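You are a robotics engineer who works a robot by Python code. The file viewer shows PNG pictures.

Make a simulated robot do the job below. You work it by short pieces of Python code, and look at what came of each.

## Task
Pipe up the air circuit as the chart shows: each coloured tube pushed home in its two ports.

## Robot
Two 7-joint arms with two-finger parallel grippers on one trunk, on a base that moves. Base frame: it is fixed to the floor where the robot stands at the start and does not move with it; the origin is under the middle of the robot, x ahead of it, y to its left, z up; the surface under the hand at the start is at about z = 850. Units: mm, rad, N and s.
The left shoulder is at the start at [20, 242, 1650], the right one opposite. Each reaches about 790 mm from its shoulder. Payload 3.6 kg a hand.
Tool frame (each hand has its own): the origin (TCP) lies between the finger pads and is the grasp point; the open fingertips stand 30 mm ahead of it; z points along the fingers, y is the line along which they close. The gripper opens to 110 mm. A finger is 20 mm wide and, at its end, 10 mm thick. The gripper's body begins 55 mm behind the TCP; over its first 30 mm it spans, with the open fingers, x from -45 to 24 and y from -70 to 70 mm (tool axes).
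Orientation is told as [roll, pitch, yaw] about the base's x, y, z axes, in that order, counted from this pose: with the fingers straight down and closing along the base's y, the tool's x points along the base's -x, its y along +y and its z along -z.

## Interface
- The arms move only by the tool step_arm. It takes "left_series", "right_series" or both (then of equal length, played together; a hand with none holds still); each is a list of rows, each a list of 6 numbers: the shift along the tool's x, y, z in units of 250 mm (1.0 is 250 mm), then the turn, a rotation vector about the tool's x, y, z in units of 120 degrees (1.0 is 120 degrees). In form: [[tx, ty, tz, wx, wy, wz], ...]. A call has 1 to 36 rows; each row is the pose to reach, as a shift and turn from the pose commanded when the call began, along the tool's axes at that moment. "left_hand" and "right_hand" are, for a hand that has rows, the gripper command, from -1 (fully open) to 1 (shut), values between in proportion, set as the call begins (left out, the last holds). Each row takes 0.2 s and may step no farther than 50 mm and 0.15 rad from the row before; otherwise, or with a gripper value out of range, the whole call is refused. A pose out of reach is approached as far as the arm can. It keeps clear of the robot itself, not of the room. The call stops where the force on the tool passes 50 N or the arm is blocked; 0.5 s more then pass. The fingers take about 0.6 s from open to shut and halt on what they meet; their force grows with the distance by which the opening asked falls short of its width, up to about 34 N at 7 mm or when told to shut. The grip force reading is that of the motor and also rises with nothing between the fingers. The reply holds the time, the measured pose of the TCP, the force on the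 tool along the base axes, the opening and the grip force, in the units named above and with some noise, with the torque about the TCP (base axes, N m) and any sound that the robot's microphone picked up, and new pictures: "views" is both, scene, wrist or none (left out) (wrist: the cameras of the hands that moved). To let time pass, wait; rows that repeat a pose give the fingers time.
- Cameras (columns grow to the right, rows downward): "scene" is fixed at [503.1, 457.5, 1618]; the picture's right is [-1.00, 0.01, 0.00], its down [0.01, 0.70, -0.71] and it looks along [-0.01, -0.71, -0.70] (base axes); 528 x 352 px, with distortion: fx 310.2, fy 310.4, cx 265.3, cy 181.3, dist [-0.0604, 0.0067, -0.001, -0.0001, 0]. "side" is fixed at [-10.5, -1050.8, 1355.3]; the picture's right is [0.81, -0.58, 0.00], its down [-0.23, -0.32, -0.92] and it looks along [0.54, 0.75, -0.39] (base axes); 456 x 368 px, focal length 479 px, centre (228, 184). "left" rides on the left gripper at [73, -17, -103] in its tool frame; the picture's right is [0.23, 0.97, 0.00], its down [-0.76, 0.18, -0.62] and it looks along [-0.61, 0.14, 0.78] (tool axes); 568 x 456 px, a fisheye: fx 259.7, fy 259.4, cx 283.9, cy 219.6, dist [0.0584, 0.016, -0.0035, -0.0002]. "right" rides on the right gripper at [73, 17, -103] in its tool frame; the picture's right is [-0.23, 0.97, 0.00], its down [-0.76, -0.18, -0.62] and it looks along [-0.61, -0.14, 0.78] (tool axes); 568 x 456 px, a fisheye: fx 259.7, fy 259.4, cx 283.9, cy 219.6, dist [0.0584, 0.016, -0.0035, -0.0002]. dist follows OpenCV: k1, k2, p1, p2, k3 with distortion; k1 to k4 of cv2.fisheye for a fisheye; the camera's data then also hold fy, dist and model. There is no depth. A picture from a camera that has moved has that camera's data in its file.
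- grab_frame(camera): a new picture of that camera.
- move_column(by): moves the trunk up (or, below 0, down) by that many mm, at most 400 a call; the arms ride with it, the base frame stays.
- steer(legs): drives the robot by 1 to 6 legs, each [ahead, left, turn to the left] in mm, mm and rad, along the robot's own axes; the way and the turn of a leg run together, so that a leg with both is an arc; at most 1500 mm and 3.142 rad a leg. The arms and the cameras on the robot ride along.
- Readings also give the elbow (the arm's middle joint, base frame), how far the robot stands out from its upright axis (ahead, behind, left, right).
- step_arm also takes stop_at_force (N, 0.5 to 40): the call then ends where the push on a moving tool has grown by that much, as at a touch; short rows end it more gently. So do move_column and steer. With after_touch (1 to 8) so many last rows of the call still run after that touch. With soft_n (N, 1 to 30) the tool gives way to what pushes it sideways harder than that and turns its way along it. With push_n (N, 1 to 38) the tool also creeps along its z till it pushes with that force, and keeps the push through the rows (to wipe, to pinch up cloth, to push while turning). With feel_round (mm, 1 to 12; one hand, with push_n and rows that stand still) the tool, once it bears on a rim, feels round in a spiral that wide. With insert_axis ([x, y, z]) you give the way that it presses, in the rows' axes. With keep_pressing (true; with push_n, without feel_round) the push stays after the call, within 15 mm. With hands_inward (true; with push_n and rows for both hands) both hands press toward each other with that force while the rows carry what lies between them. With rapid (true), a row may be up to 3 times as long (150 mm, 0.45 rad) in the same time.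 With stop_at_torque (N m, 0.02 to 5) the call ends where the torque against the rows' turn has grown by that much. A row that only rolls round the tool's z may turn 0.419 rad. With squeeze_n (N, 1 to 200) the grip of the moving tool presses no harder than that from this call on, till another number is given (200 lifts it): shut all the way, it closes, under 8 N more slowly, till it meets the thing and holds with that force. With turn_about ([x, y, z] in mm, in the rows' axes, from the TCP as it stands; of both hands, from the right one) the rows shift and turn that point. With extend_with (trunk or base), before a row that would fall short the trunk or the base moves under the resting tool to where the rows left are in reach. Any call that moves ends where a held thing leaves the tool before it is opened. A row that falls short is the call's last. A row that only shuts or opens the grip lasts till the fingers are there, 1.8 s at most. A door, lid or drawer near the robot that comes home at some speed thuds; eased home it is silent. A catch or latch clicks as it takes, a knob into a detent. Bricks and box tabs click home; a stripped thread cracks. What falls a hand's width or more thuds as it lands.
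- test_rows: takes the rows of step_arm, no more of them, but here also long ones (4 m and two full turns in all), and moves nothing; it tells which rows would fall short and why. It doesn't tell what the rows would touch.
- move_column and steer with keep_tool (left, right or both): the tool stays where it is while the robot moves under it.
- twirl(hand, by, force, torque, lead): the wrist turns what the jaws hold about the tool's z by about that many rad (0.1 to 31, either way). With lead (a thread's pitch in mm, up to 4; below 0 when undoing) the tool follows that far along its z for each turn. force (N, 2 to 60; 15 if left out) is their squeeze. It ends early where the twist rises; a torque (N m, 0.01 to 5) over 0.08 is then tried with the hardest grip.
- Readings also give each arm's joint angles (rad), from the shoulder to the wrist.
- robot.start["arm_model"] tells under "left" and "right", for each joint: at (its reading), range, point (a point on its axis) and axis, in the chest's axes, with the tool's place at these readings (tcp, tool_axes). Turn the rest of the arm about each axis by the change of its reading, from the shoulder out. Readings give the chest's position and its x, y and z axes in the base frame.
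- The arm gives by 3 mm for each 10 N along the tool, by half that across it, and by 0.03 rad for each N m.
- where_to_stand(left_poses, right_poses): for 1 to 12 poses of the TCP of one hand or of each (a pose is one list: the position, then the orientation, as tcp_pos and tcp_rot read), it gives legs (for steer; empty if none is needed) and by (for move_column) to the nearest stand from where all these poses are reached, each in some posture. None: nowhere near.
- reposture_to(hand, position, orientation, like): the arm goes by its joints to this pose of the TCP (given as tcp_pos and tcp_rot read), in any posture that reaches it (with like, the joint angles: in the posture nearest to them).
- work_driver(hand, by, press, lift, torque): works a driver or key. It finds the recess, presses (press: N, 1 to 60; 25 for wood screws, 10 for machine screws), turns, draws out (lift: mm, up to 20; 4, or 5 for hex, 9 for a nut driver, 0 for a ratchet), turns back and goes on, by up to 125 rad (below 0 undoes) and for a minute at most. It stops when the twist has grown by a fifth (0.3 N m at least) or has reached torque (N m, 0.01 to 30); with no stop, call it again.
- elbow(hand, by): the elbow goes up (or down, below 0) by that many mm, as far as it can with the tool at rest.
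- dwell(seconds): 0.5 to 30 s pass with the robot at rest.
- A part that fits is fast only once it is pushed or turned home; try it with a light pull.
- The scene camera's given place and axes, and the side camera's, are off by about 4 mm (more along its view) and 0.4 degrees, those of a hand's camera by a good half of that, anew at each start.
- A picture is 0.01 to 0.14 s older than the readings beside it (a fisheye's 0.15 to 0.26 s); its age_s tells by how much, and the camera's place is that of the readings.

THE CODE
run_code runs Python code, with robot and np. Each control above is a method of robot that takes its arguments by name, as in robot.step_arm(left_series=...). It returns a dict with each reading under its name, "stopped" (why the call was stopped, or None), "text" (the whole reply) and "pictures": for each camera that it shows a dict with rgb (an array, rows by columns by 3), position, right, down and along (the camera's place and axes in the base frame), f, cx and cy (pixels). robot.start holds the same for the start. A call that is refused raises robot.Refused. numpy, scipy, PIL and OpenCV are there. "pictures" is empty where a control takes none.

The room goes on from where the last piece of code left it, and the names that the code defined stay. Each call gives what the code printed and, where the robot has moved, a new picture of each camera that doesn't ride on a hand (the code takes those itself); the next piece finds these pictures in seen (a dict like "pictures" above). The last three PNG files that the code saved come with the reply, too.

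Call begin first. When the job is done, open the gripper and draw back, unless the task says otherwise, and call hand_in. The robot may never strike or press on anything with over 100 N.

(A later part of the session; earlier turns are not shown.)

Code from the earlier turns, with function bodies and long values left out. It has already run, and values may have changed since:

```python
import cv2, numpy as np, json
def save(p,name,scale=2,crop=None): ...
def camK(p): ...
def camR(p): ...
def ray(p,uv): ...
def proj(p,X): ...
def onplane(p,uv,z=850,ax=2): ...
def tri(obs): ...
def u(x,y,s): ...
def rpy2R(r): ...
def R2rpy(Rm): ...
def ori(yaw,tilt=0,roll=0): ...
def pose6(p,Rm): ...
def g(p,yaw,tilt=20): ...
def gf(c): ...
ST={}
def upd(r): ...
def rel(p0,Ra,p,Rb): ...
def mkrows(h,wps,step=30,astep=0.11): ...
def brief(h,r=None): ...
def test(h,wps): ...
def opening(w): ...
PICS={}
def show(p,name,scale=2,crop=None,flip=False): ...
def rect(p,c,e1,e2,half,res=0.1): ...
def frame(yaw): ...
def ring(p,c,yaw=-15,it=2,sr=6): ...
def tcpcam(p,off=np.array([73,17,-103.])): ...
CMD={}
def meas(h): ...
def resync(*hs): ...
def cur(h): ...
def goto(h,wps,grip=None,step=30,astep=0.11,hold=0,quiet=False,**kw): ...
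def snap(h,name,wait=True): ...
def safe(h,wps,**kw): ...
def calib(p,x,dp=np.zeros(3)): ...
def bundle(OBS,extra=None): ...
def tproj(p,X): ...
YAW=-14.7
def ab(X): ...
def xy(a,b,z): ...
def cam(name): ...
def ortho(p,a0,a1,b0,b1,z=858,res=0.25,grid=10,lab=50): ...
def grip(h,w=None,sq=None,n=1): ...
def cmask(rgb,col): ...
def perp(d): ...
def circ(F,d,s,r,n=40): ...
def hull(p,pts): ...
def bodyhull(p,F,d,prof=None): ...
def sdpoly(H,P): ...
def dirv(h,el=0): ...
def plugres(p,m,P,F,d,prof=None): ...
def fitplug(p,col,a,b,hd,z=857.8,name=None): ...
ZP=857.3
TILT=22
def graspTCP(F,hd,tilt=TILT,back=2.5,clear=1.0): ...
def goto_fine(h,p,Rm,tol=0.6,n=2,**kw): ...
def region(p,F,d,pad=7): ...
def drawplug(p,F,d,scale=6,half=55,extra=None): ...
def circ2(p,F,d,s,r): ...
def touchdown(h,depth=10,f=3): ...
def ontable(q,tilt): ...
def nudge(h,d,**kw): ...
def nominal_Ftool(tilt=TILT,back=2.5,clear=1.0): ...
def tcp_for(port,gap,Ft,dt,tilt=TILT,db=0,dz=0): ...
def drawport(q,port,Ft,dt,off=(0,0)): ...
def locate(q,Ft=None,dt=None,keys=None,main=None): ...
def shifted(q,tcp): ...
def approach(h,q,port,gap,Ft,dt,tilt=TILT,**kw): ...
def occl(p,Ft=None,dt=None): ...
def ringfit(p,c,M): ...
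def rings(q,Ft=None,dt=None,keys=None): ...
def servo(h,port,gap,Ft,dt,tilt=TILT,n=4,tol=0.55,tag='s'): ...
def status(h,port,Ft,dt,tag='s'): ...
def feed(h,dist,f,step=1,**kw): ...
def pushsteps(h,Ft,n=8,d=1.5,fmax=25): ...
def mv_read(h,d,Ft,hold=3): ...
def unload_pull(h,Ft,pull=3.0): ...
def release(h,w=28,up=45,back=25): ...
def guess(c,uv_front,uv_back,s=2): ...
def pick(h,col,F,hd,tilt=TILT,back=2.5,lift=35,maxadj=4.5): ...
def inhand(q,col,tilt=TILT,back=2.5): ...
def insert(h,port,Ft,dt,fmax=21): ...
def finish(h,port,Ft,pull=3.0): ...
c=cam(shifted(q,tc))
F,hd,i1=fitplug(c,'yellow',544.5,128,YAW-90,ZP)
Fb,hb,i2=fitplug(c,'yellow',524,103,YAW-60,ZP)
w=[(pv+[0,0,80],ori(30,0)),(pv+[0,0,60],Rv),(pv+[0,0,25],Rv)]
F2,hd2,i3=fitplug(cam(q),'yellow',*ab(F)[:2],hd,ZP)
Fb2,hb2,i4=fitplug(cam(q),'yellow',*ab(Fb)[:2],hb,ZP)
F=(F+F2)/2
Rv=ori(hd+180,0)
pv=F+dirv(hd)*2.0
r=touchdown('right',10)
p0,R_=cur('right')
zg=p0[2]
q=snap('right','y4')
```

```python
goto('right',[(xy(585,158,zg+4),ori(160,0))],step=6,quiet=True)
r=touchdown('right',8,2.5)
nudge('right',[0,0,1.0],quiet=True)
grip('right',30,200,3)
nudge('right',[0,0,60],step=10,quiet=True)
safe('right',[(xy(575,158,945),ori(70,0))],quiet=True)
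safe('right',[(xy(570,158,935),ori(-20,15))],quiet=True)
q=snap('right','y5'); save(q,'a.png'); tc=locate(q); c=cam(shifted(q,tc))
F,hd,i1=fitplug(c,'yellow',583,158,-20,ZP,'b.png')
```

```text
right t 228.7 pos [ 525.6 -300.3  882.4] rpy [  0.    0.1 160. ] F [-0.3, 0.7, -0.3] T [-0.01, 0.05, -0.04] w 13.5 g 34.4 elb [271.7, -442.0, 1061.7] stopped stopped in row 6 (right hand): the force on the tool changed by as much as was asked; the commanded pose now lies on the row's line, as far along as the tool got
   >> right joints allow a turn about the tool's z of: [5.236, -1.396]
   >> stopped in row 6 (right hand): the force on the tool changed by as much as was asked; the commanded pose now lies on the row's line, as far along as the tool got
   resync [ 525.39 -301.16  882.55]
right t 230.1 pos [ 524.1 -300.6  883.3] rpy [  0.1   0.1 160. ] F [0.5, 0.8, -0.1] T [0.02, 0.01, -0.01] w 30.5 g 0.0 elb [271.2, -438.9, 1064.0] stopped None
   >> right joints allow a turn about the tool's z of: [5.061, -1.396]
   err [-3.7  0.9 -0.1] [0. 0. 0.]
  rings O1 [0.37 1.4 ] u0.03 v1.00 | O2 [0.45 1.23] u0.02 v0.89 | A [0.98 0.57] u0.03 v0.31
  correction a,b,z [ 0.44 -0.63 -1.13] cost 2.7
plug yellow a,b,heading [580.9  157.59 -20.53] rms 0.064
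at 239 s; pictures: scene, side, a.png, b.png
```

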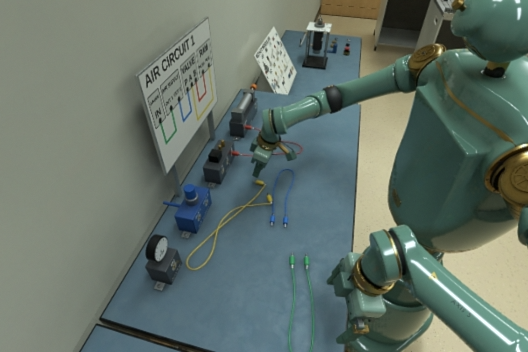

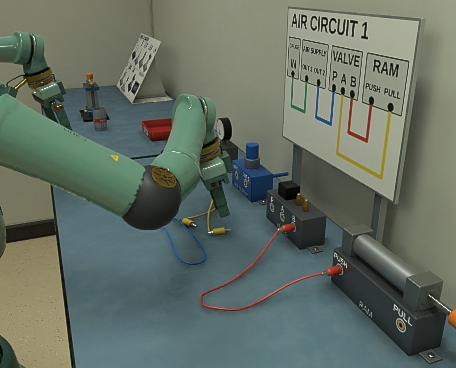

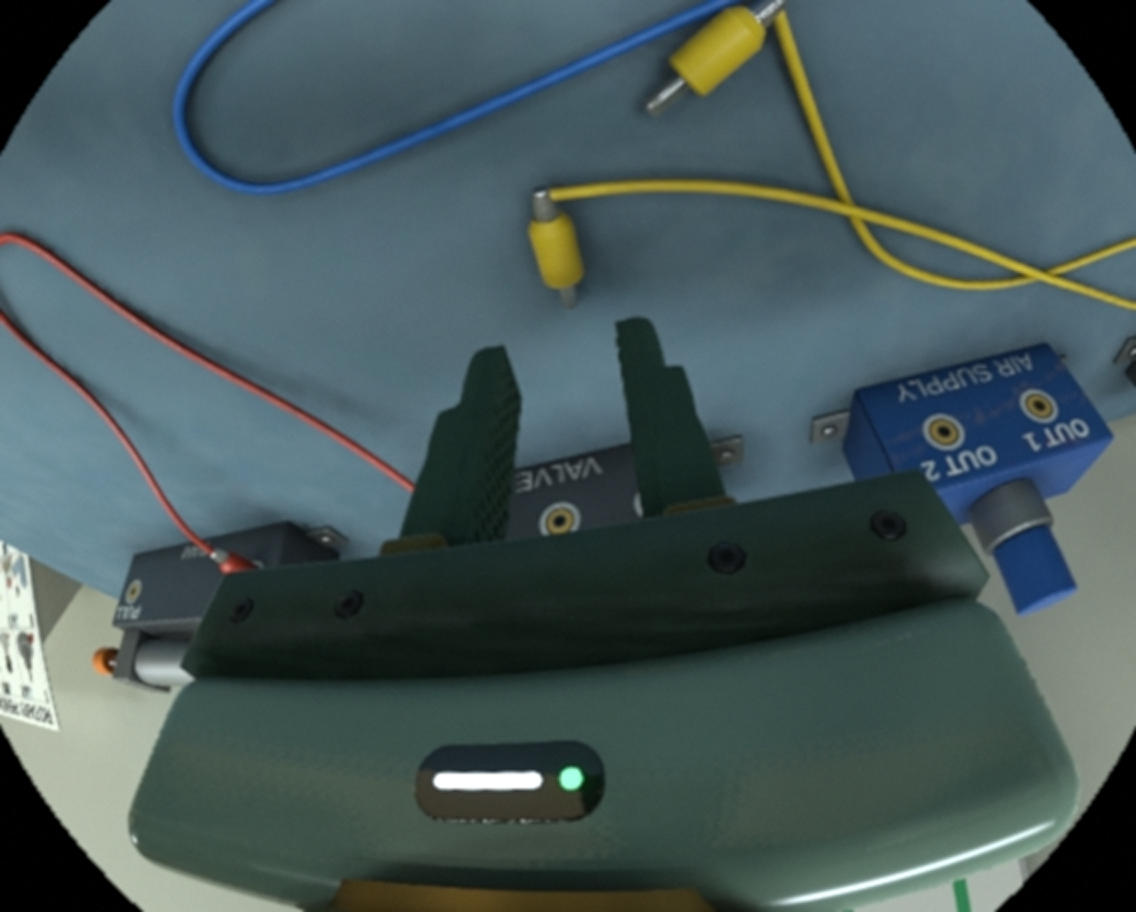

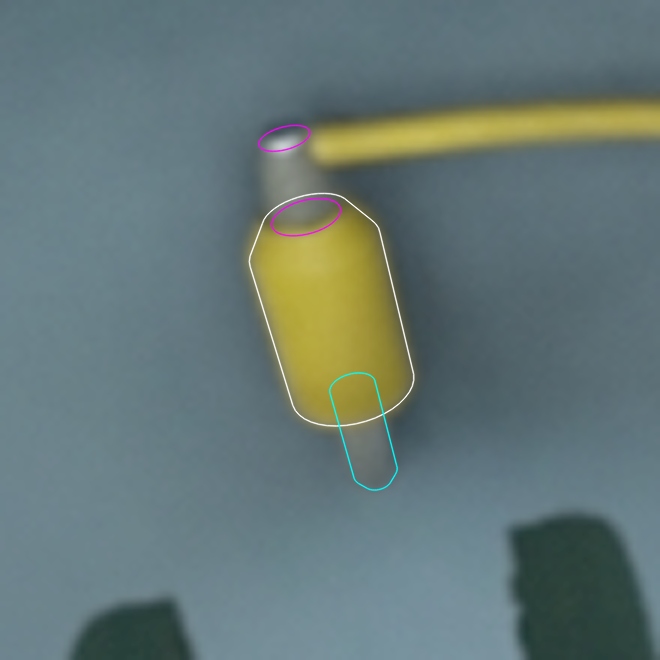

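```python
def pregrasp(h,col,F,hd,tilt=TILT,via=[],w=30):
    pg,Rg=graspTCP(F,hd,tilt)
    t=test(h,via+[(pg+[0,0,26],Rg),(pg-[0,0,3],Rg)]); assert 'every row' in t,t
    safe(h,via+[(pg+[0,0,26],Rg)],grip=opening(w),step=15,quiet=True)
    q=snap(h,'pre'); CMD[h]=(q['tcp'],q['Rt']); F2,hd2,i2=fitplug(cam(q),col,*ab(F)[:2],hd,ZP); save(q,'a.png'); save(i2,'b.png',1)
    assert np.linalg.norm(F2-F)<5
    return (F+F2)/2,(hd+hd2)/2
F,hd=pregrasp('right','yellow',F,hd)
Ft,dt=pick('right','yellow',F,hd)
Ft,dt=inhand(PICS['held'],'yellow')
```

```text
plug yellow a,b,heading [580.41 157.5  -20.9 ] rms 0.157
right t 244.4 pos [ 501.  -291.5  881.7] rpy [  0.  -21.8 -20.6] F [0.1, 0.0, 1.5] T [-0.06, 0.05, 0.0] w 30.6 g 0.4 elb [244.2, -481.4, 1045.7] stopped stopped in row 10 (right hand): the force on the tool changed by as much as was asked; the commanded pose now lies on the row's line, as far along as the tool got
   >> right joints allow a turn about the tool's z of: [1.745, -5.061]
   >> stopped in row 10 (right hand): the force on the tool changed by as much as was asked; the commanded pose now lies on the row's line, as far along as the tool got
   resync [ 500.51 -291.85  881.62]
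touch at [558.19 155.29 881.72] [-0.3, 0.5, 1.0]
z corr -0.76
plug yellow a,b,heading [580.89 158.71 -21.94] rms 0.248
adjust [-0.13  0.53  1.3 ] yaw diff -1.3
right t 245.9 pos [ 500.2 -290.8  883.9] rpy [  0.  -21.8 -20.6] F [0.3, -0.5, -0.2] T [0.01, 0.0, 0.01] w 13.4 g 33.7 elb [240.6, -479.1, 1047.6] stopped None
   >> right joints allow a turn about the tool's z of: [1.745, -5.061]
in-hand shift 0.2 rms 0.235 233
at 249 s; pictures: scene, side, b.png, a.png
```

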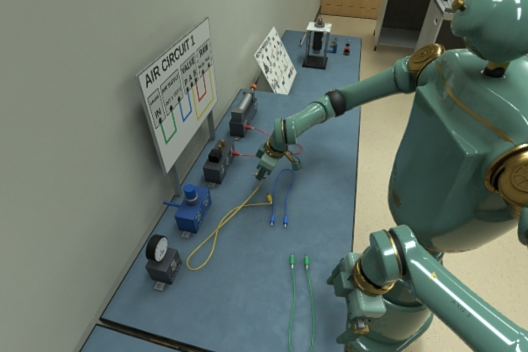

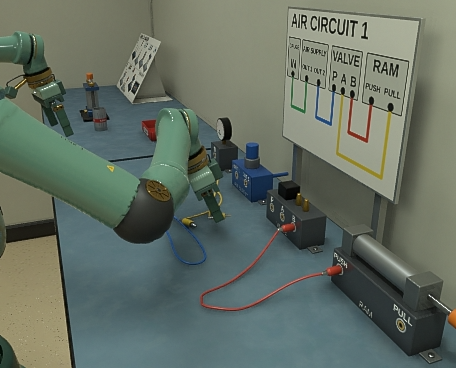

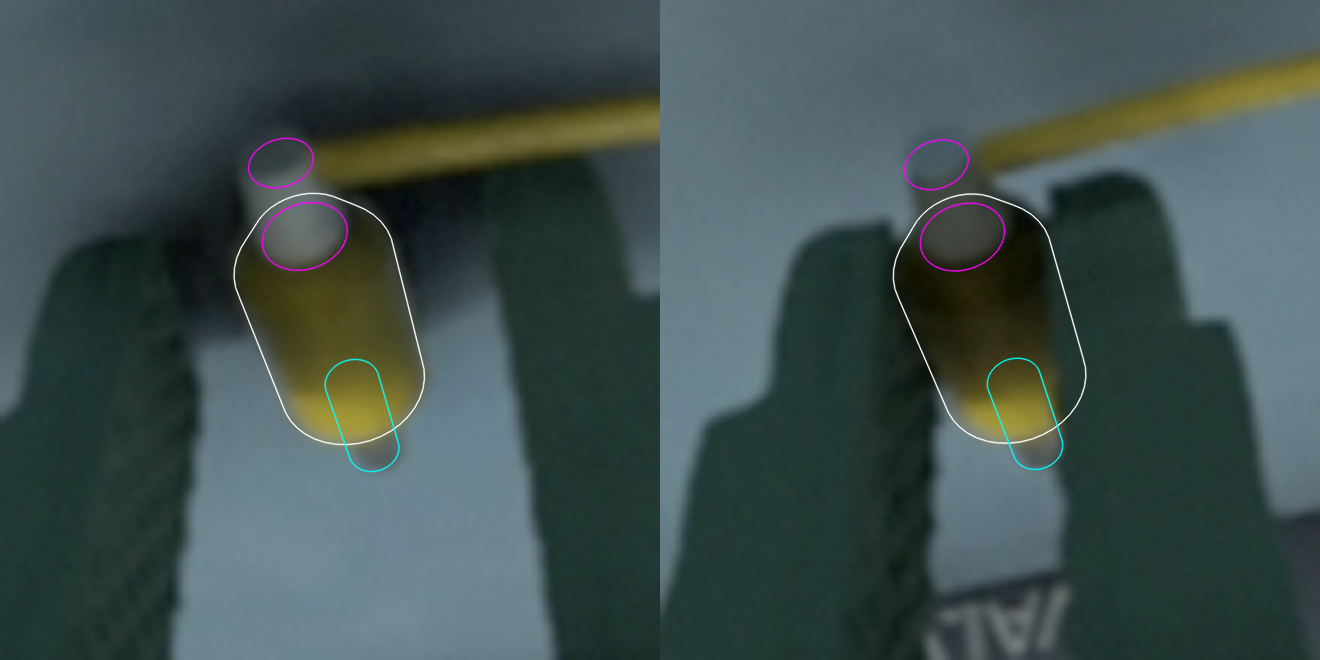

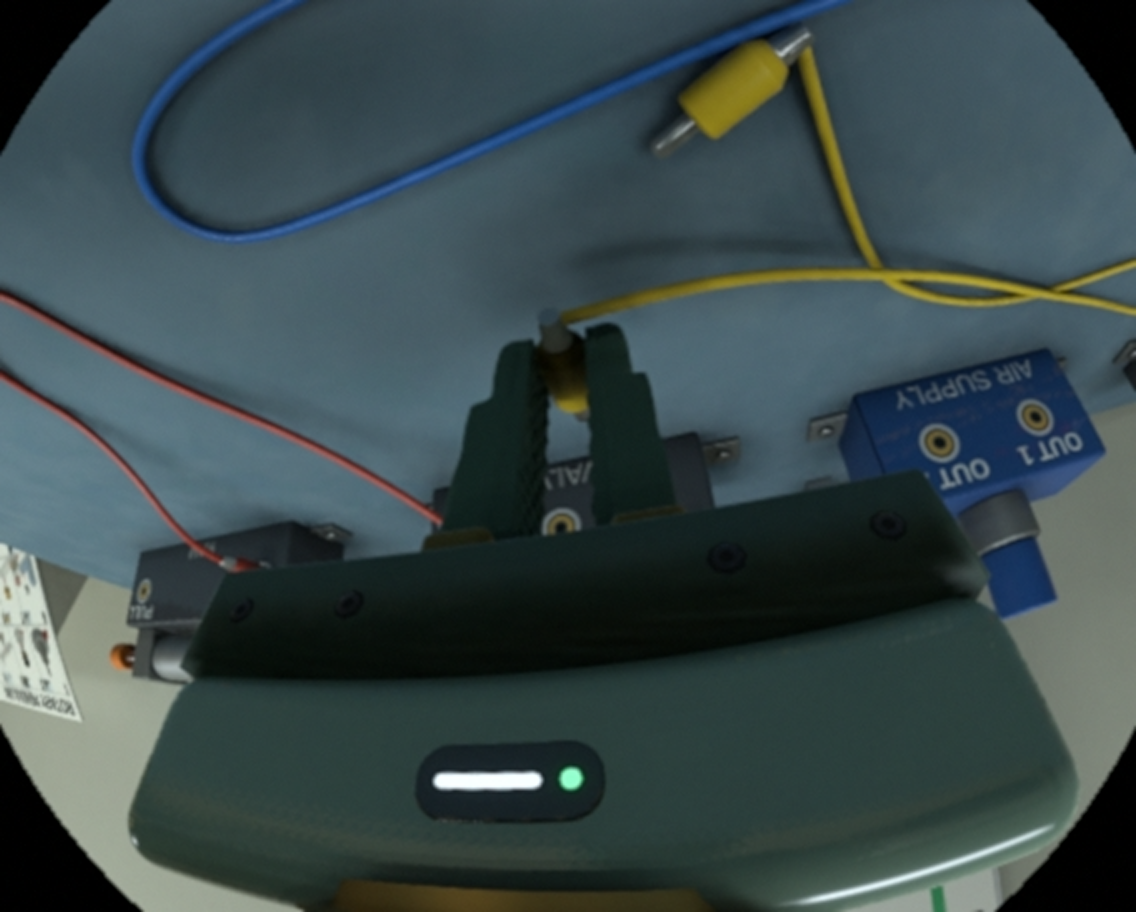

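```python
Ry=ori(YAW,TILT)
safe('right',[(xy(555,200,980),Ry),(xy(540,450,980),Ry),(xy(540,660,950),Ry)],step=16,stop_at_force=6)
q=snap('right','y6'); save(q,'a.png'); save(gf('scene'),'b.png',4,(140,80,380,320))
```

```text
right t 270.4 pos [ 356.1 -774.2  948.2] rpy [  0.1 -22.4 -14.9] F [0.1, 1.5, -0.1] T [0.02, -0.01, 0.02] w 13.4 g 34.4 elb [40.1, -678.2, 1262.1] stopped None
   >> right joints allow a turn about the tool's z of: [3.491, -3.316]
   err [ 0.51  1.45 -2.44] [-0.   -0.42 -0.15]
at 271 s; pictures: scene, side, a.png, b.png
```

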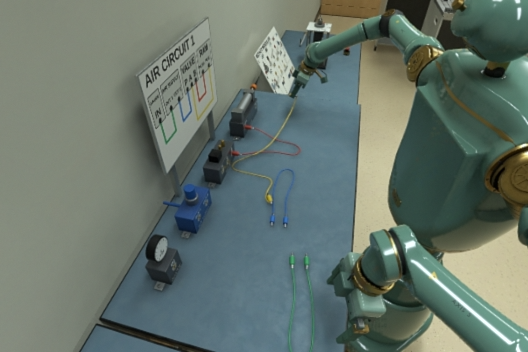

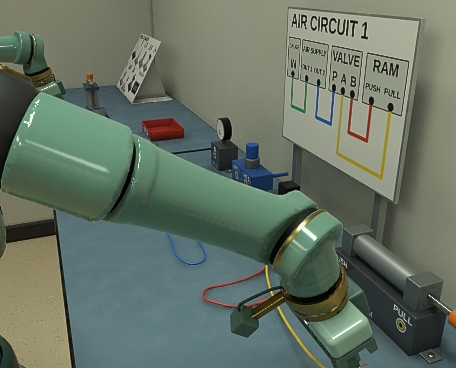

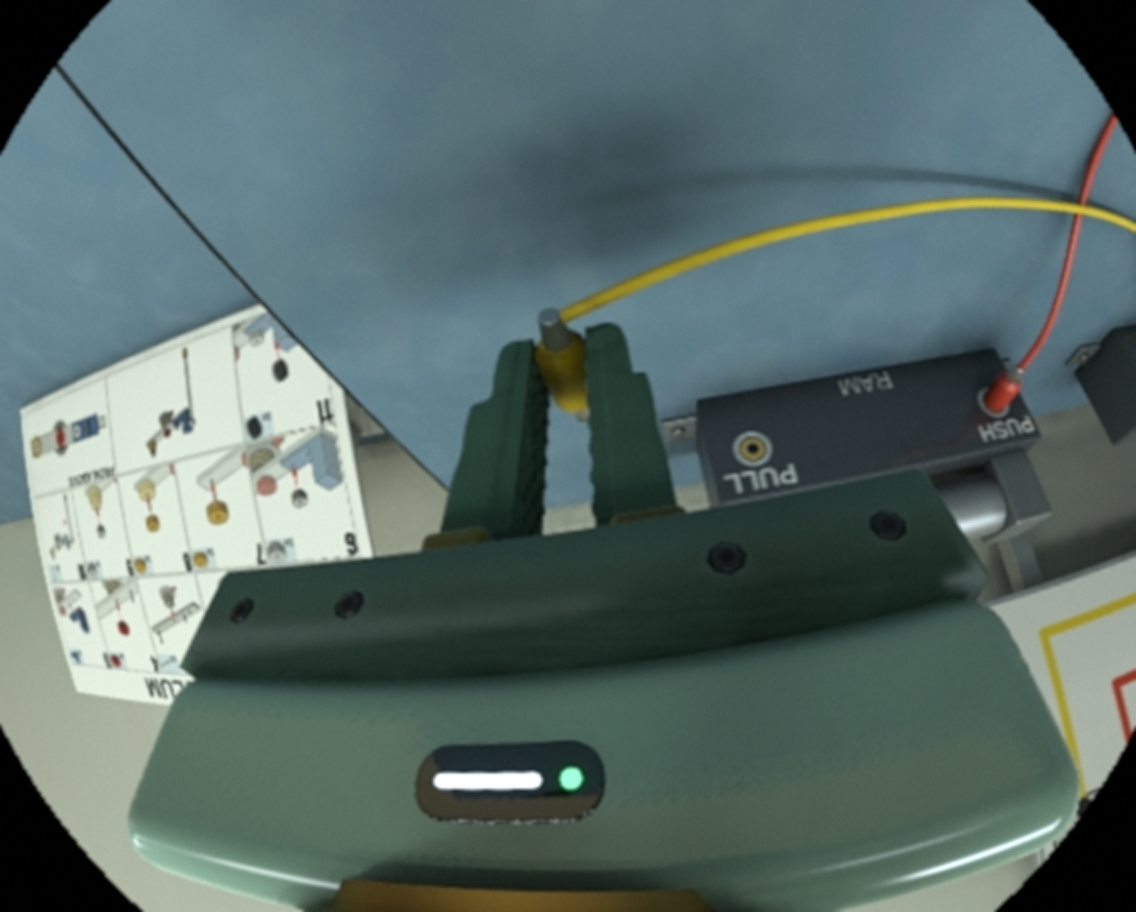

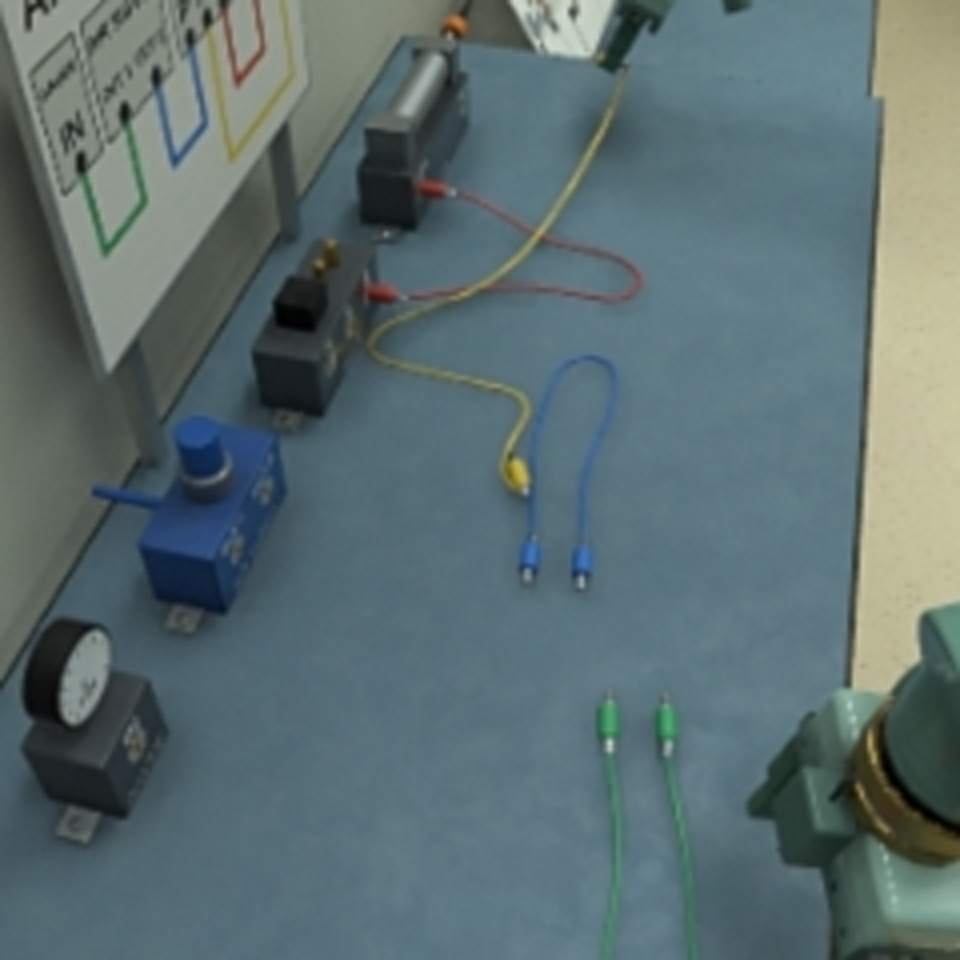

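```python
def lineup(h,col,port,Ft,dt,via=[],tilt=TILT,back=2.5):
    db=-6 if h=='right' else 6
    safe(h,via+[tcp_for(port,22,Ft,dt,tilt,db=db)],step=12,quiet=True)
    q=snap(h,'s0'); Ft,dt=inhand(q,col,tilt,back); approach(h,q,port,4,Ft,dt,tilt)
    q=servo(h,port,3,Ft,dt,tilt)
    save(drawport(q,port,Ft,dt),'b.png',1); save(q,'a.png'); brief(h)
    return Ft,dt
Ft,dt=lineup('right','yellow','PULL',Ft,dt,via=[(xy(590,590,925),Ry)])
```

```text
in-hand shift 0.2 rms 0.058 221
  rings PULL [1.77 1.05] u0.03 v0.55
  correction a,b,z [-0.58 -1.76 -0.67] cost 3.8
  tip now [676.87 571.84 888.5 ] axis [1.   0.   0.01]
  rings PULL [-0.63  0.53] u0.04 v0.27
  correction a,b,z [-0.15  0.61 -0.44] cost 0.0
tip [695.05 579.59 890.6 ] error [ 0.65  0.41 -0.8 ] axis [ 1.  0. -0.]
  rings PULL [-0.77  0.62] u0.04 v0.28
  correction a,b,z [ 0.16  0.78 -0.71] cost 0.1
tip [695.36 579.76 890.33] error [ 0.34  0.24 -0.53] axis [ 1.  0. -0.]
  rings PULL [ 0.46 -0.4 ] u0.04 v0.27
  correction a,b,z [ 0.14 -0.44  0.3 ] cost 0.0
tip [695.71 580.29 889.74] error [-0.01 -0.29  0.06] axis [ 1. -0. -0.]
right t 278.0 pos [ 489.5 -729.5  914.4] rpy [  0.1 -21.8 -14.7] F [0.0, 0.6, -0.3] T [0.01, -0.02, -0.02] w 13.4 g 33.5 elb [143.9, -636.8, 1135.9] stopped None
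at 278 s; pictures: scene, side, b.png, a.png
```

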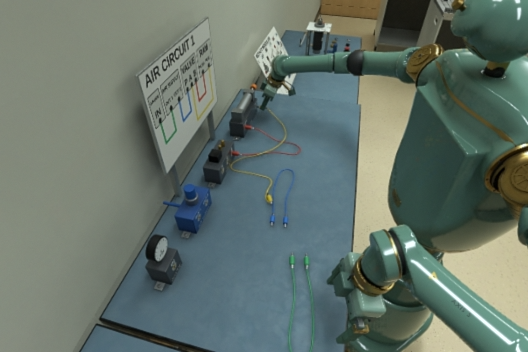

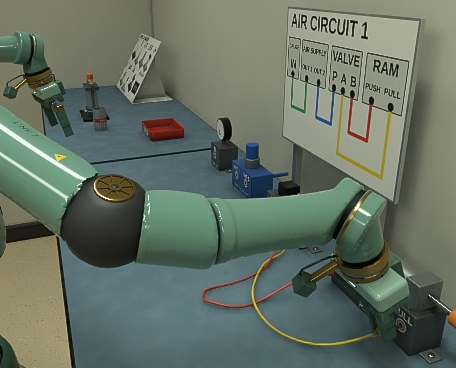

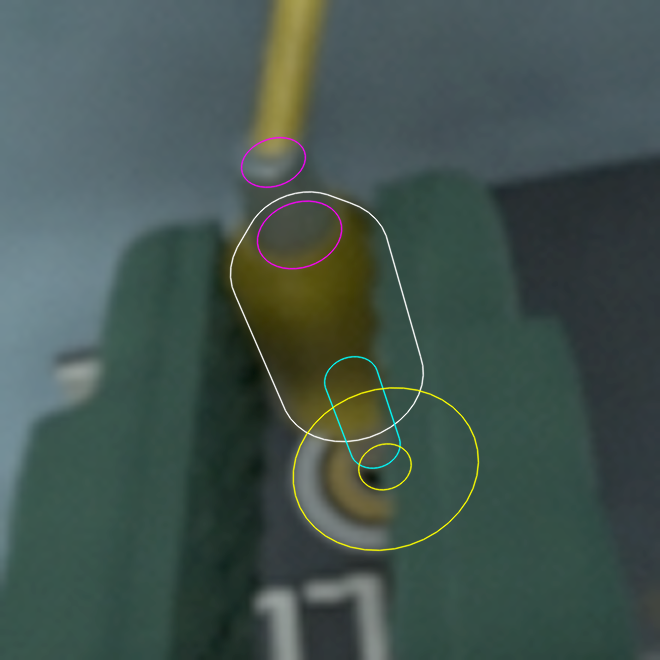

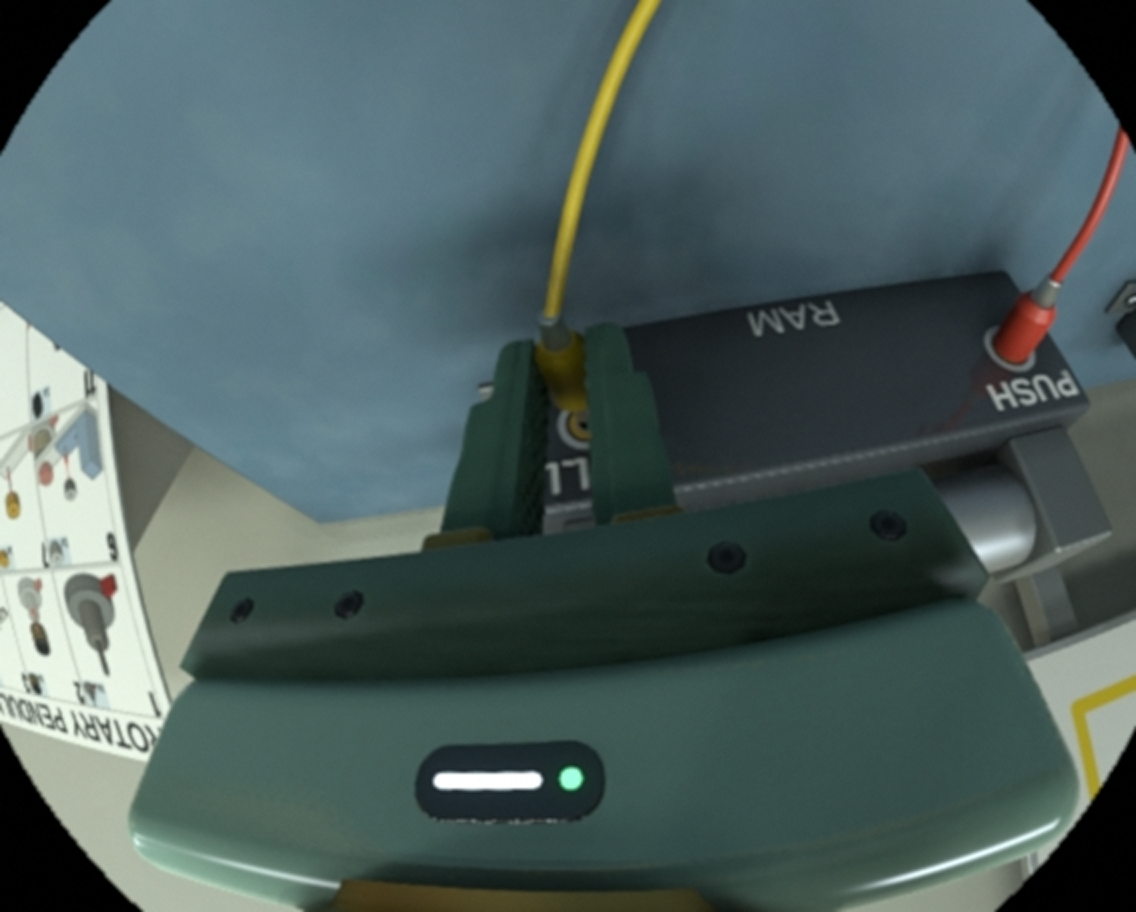

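```python
insert('right','PULL',Ft,dt)
```

```text
right t 281.8 pos [ 500.  -731.3  915.2] rpy [  0.2 -21.4 -14.4] F [-3.0, 4.3, 0.3] T [0.07, 0.06, 0.06] w 13.4 g 34.5 elb [161.8, -629.6, 1134.7] stopped stopped in row 16 (right hand): the force on the tool changed by as much as was asked; the commanded pose now lies on the row's line, as far along as the tool got
   >> right joints allow a turn about the tool's z of: [2.618, -3.316]
   >> stopped in row 16 (right hand): the force on the tool changed by as much as was asked; the commanded pose now lies on the row's line, as far along as the tool got
   resync [ 500.55 -732.3   915.74]
  rings 
  correction a,b,z [0.45 0.35 0.5 ] cost 0.0
front face [692.65 580.95 890.39] gap to port face 6.1 force abz [-2.8  -2.78  0.4 ] T [0.08, 0.02, 0.11] w 13.4 reading [692.15 580.21 890.05]
0 face(read) [692.36 580.28 890.18] cam [693.44 579.95 890.02] F [-8.81 -4.41  1.2 ] T [0.17, 0.16, 0.1] w 13.4 []
1 face(read) [692.55 579.67 889.84] cam [692.63 581.45 889.8 ] F [-9.43 -4.04  0.2 ] T [0.14, 0.2, 0.17] w 13.4 []
2 face(read) [692.81 581.05 890.04] cam [693.68 580.34 890.9 ] F [-12.63  -3.61   2.7 ] T [0.18, 0.21, 0.11] w 13.4 []
3 face(read) [695.19 579.54 889.74] cam [695.73 580.26 889.8 ] F [-9.91 -3.5   0.4 ] T [0.12, 0.18, 0.09] w 13.4 []
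4 face(read) [698.03 580.13 889.44] cam [696.76 581.03 890.7 ] F [-8.88 -2.73  1.1 ] T [0.12, 0.2, 0.09] w 13.4 ['heard: snap']
5 face(read) [698.39 579.85 890.14] cam [697.43 579.94 889.57] F [-11.31  -2.93   1.1 ] T [0.17, 0.27, 0.1] w 13.4 []
6 face(read) [698.34 579.88 890.2 ] cam [697.91 580.75 889.91] F [-15.55  -4.5    0.1 ] T [0.19, 0.35, 0.1] w 13.4 []
7 face(read) [698.36 579.94 890.21] cam [698.45 580.09 889.72] F [-22.7   -5.73   0.7 ] T [0.27, 0.44, 0.07] w 13.4 []
  rings 
  correction a,b,z [0. 0. 0.] cost 0.0
front face [698.35 580.07 889.46] gap to port face 0.3 force abz [-20.9   -5.58   0.5 ] T [0.3, 0.49, 0.11] w 13.4 reading [698.43 580.01 890.17]
at 292 s; pictures: scene, side, b.png
```

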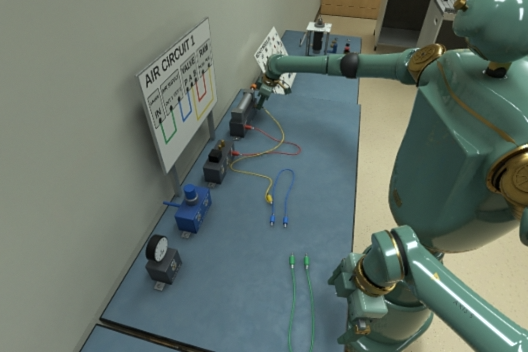

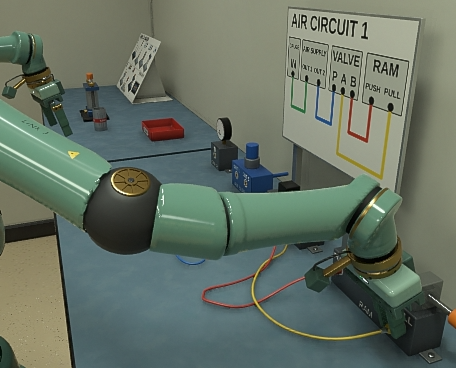

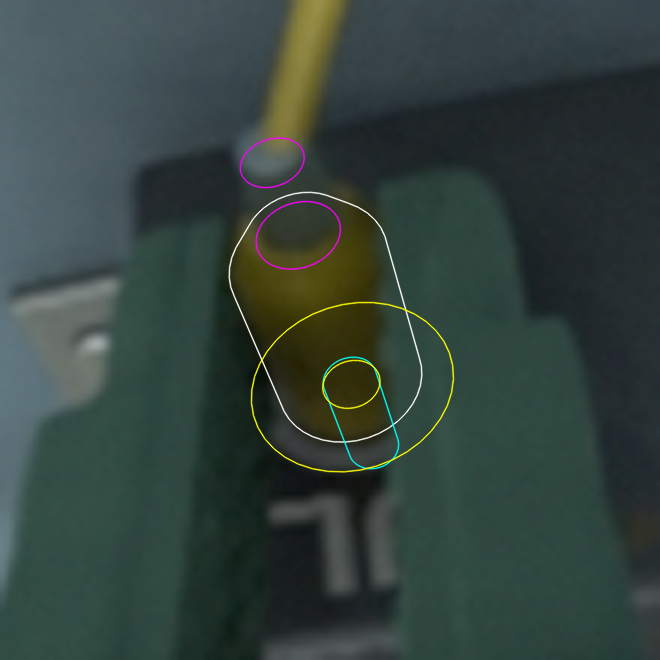

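```python
finish('right','PULL',Ft); resync('right')
safe('right',[(xy(620,560,975),Ry)],quiet=True)
save(gf('side'),'c.png',4,(240,200,456,368))
safe('right',[(xy(560,250,975),ori(YAW+20,10)),(xy(530,110,960),ori(40,5))],grip=opening(70),quiet=True)
q=snap('right','y7'); save(q,'a.png'); c=cam(q)
save(ortho(c,420,620,-50,250,857,0.3,10,20),'b.png',1)
```

```text
face(read) [698.42 579.9  890.16] cam [697.53 579.89 890.71] F [-6.79 -3.8   0.6 ] w 13.4 []
  face(read) [698.4  579.84 890.25] cam [698.58 580.72 890.41] F [-2.9 -1.2  0.8] w 13.4 []
  face(read) [698.43 579.89 890.26] cam [697.55 580.72 890.46] F [ 2.56 -1.29  0.6 ] w 13.4 []
  face(read) [698.36 579.82 890.11] cam [696.89 580.63 889.32] F [ 6.66 -1.02  0.1 ] w 13.4 []
  face(read) [698.28 579.92 890.22] cam [698.72 579.96 889.91] F [ 0.54 -1.9   1.5 ] w 13.4 []
right t 298.3 pos [ 504.9 -733.1  913.9] rpy [  0.2 -21.8 -14.6] F [0.3, 0.0, -1.0] T [-0.01, -0.01, 0.0] w 28.2 g 0.0 elb [165.3, -625.9, 1131.1] stopped None
   >> right joints allow a turn about the tool's z of: [2.618, -3.316]
at 306 s; pictures: scene, side, c.png, a.png, b.png
```

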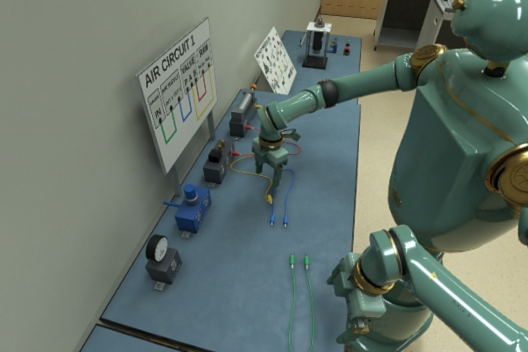

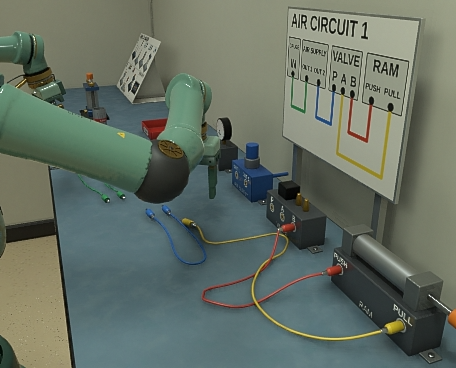

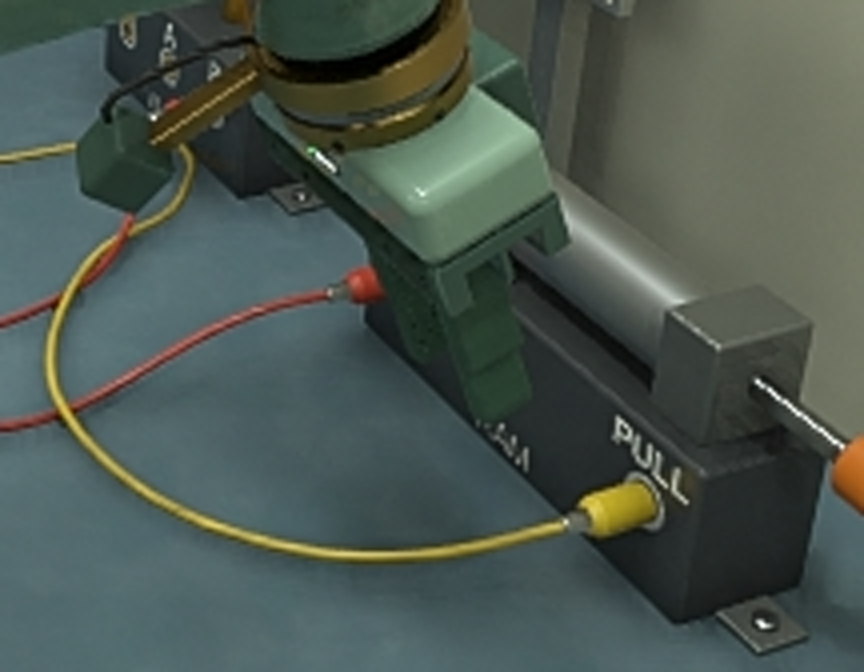

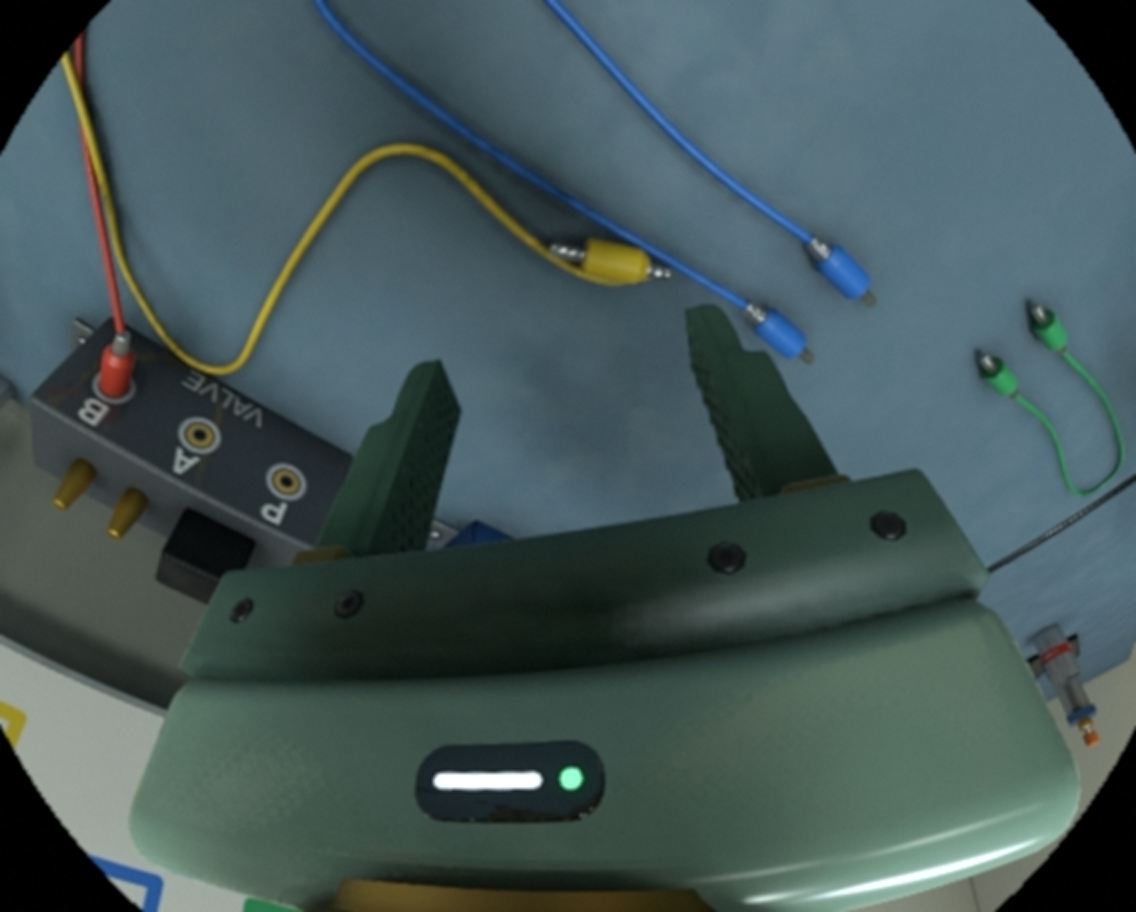

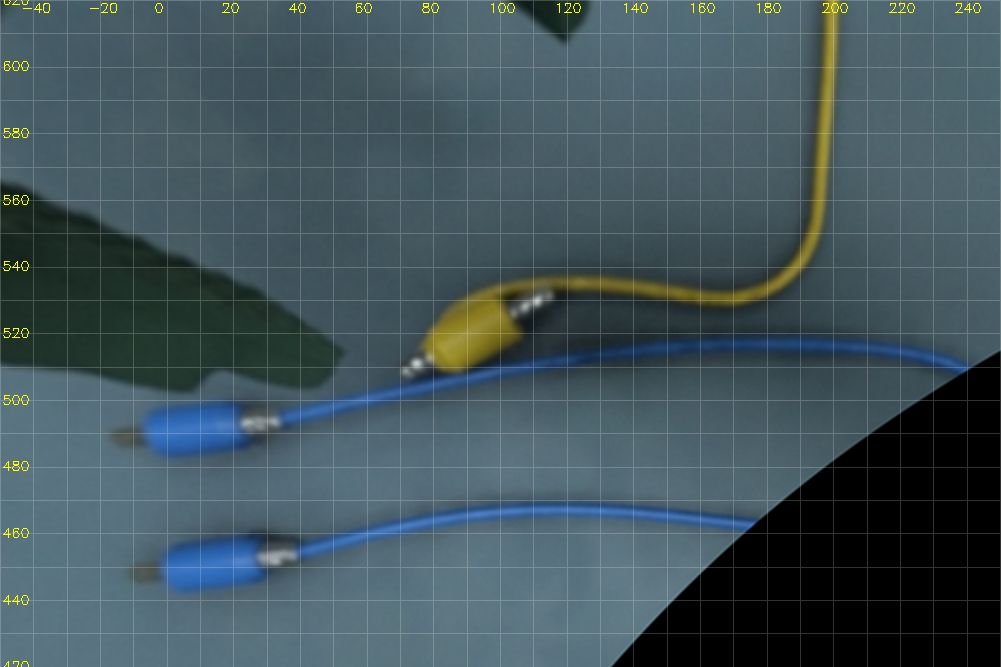

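```python
Rv=ori(YAW-3,0)
safe('right',[(xy(578,197,940),Rv),(xy(578,197,905),Rv)],grip=opening(22),step=15,quiet=True)
q=snap('right','y8'); CMD['right']=(q['tcp'],q['Rt']); save(q,'a.png'); print(ab(q['tcp']))
save(ortho(cam(q),520,620,150,250,852,0.15,10,10),'b.png',1)
```

```text
[577.33 196.22 903.86]
at 309 s; pictures: scene, side, a.png, b.png
```

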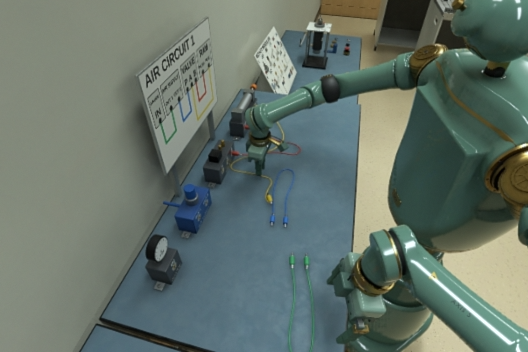

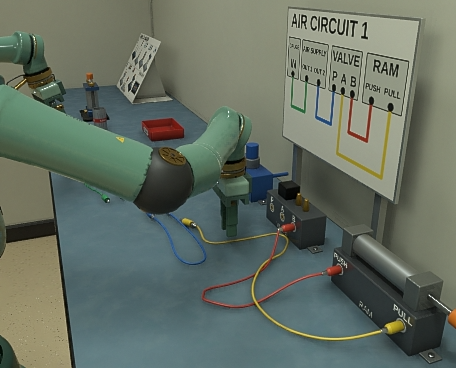

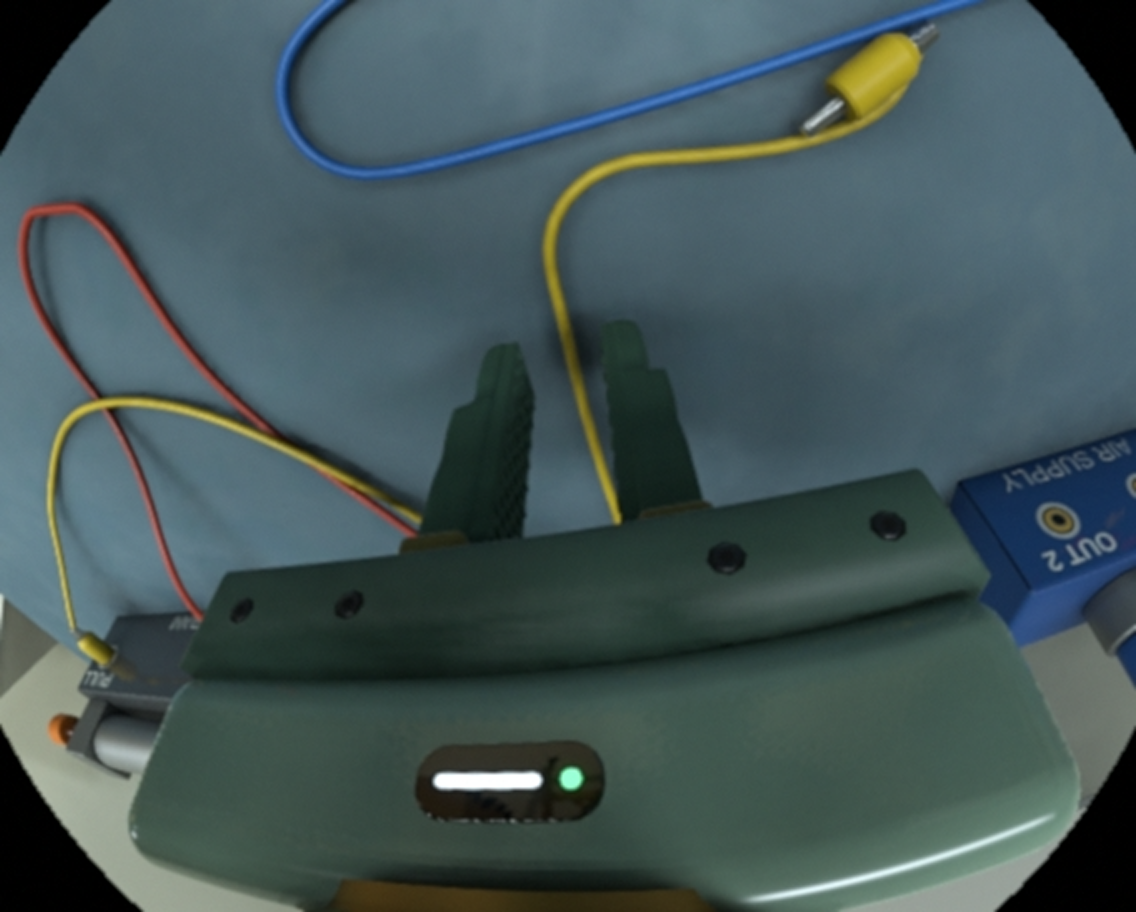

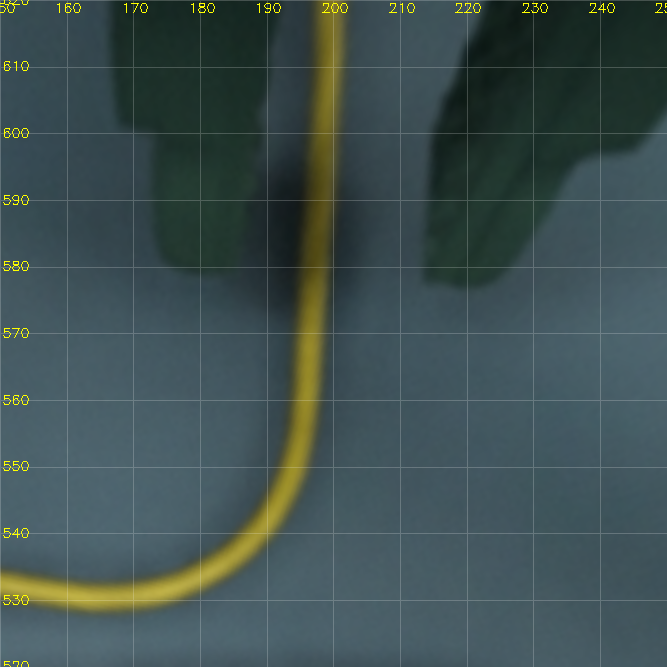

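```python
def pinch(h,a,b,Rv,sq=15):
    r=goto(h,[(xy(a,b,885),Rv)],step=4,stop_at_force=4,quiet=True); assert not r['stopped']
    r=touchdown(h,10); assert r['stopped']
    nudge(h,[0,0,0.5],quiet=True); grip(h,sq=sq)
pinch('right',578,197,Rv)
safe('right',[(xy(590,170,960),Rv),(xy(600,90,1060),ori(YAW-20,0)),(xy(615,60,1100),ori(YAW-30,0))],step=9)
upd(robot.dwell(seconds=1.5))
q=snap('right','y9'); save(q,'a.png'); save(gf('scene'),'b.png',4,(140,80,380,320))
```

```text
right t 312.8 pos [ 510.9 -336.7  880.7] rpy [  0.1   0.1 -17.8] F [-0.6, 0.2, 0.8] T [-0.02, 0.0, -0.05] w 22.5 g 0.3 elb [269.7, -493.4, 1090.8] stopped stopped in row 9 (right hand): the force on the tool changed by as much as was asked; the commanded pose now lies on the row's line, as far along as the tool got
   >> right joints allow a turn about the tool's z of: [1.396, -4.538]
   >> stopped in row 9 (right hand): the force on the tool changed by as much as was asked; the commanded pose now lies on the row's line, as far along as the tool got
   resync [ 510.73 -336.46  879.84]
right t 314.4 pos [ 510.3 -336.8  882.1] rpy [  0.1   0.2 -17.9] F [0.1, 0.9, 0.0] T [-0.01, 0.01, 0.03] w 2.8 g 31.4 elb [267.1, -498.1, 1093.3] stopped None
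   >> right joints allow a turn about the tool's z of: [1.396, -4.538]
right t 321.2 pos [ 578.5 -213.8 1100. ] rpy [  0.1   0.  -44.6] F [-0.4, -0.2, -0.6] T [-0.03, 0.03, 0.06] w 3.3 g 15.8 elb [339.2, -369.8, 1240.1] stopped None
   >> right joints allow a turn about the tool's z of: [0.873, -5.411]
   err [-2.2  -0.34  0.67] [ 0.08 -0.08  0.07]
at 323 s; pictures: scene, side, a.png, b.png
```

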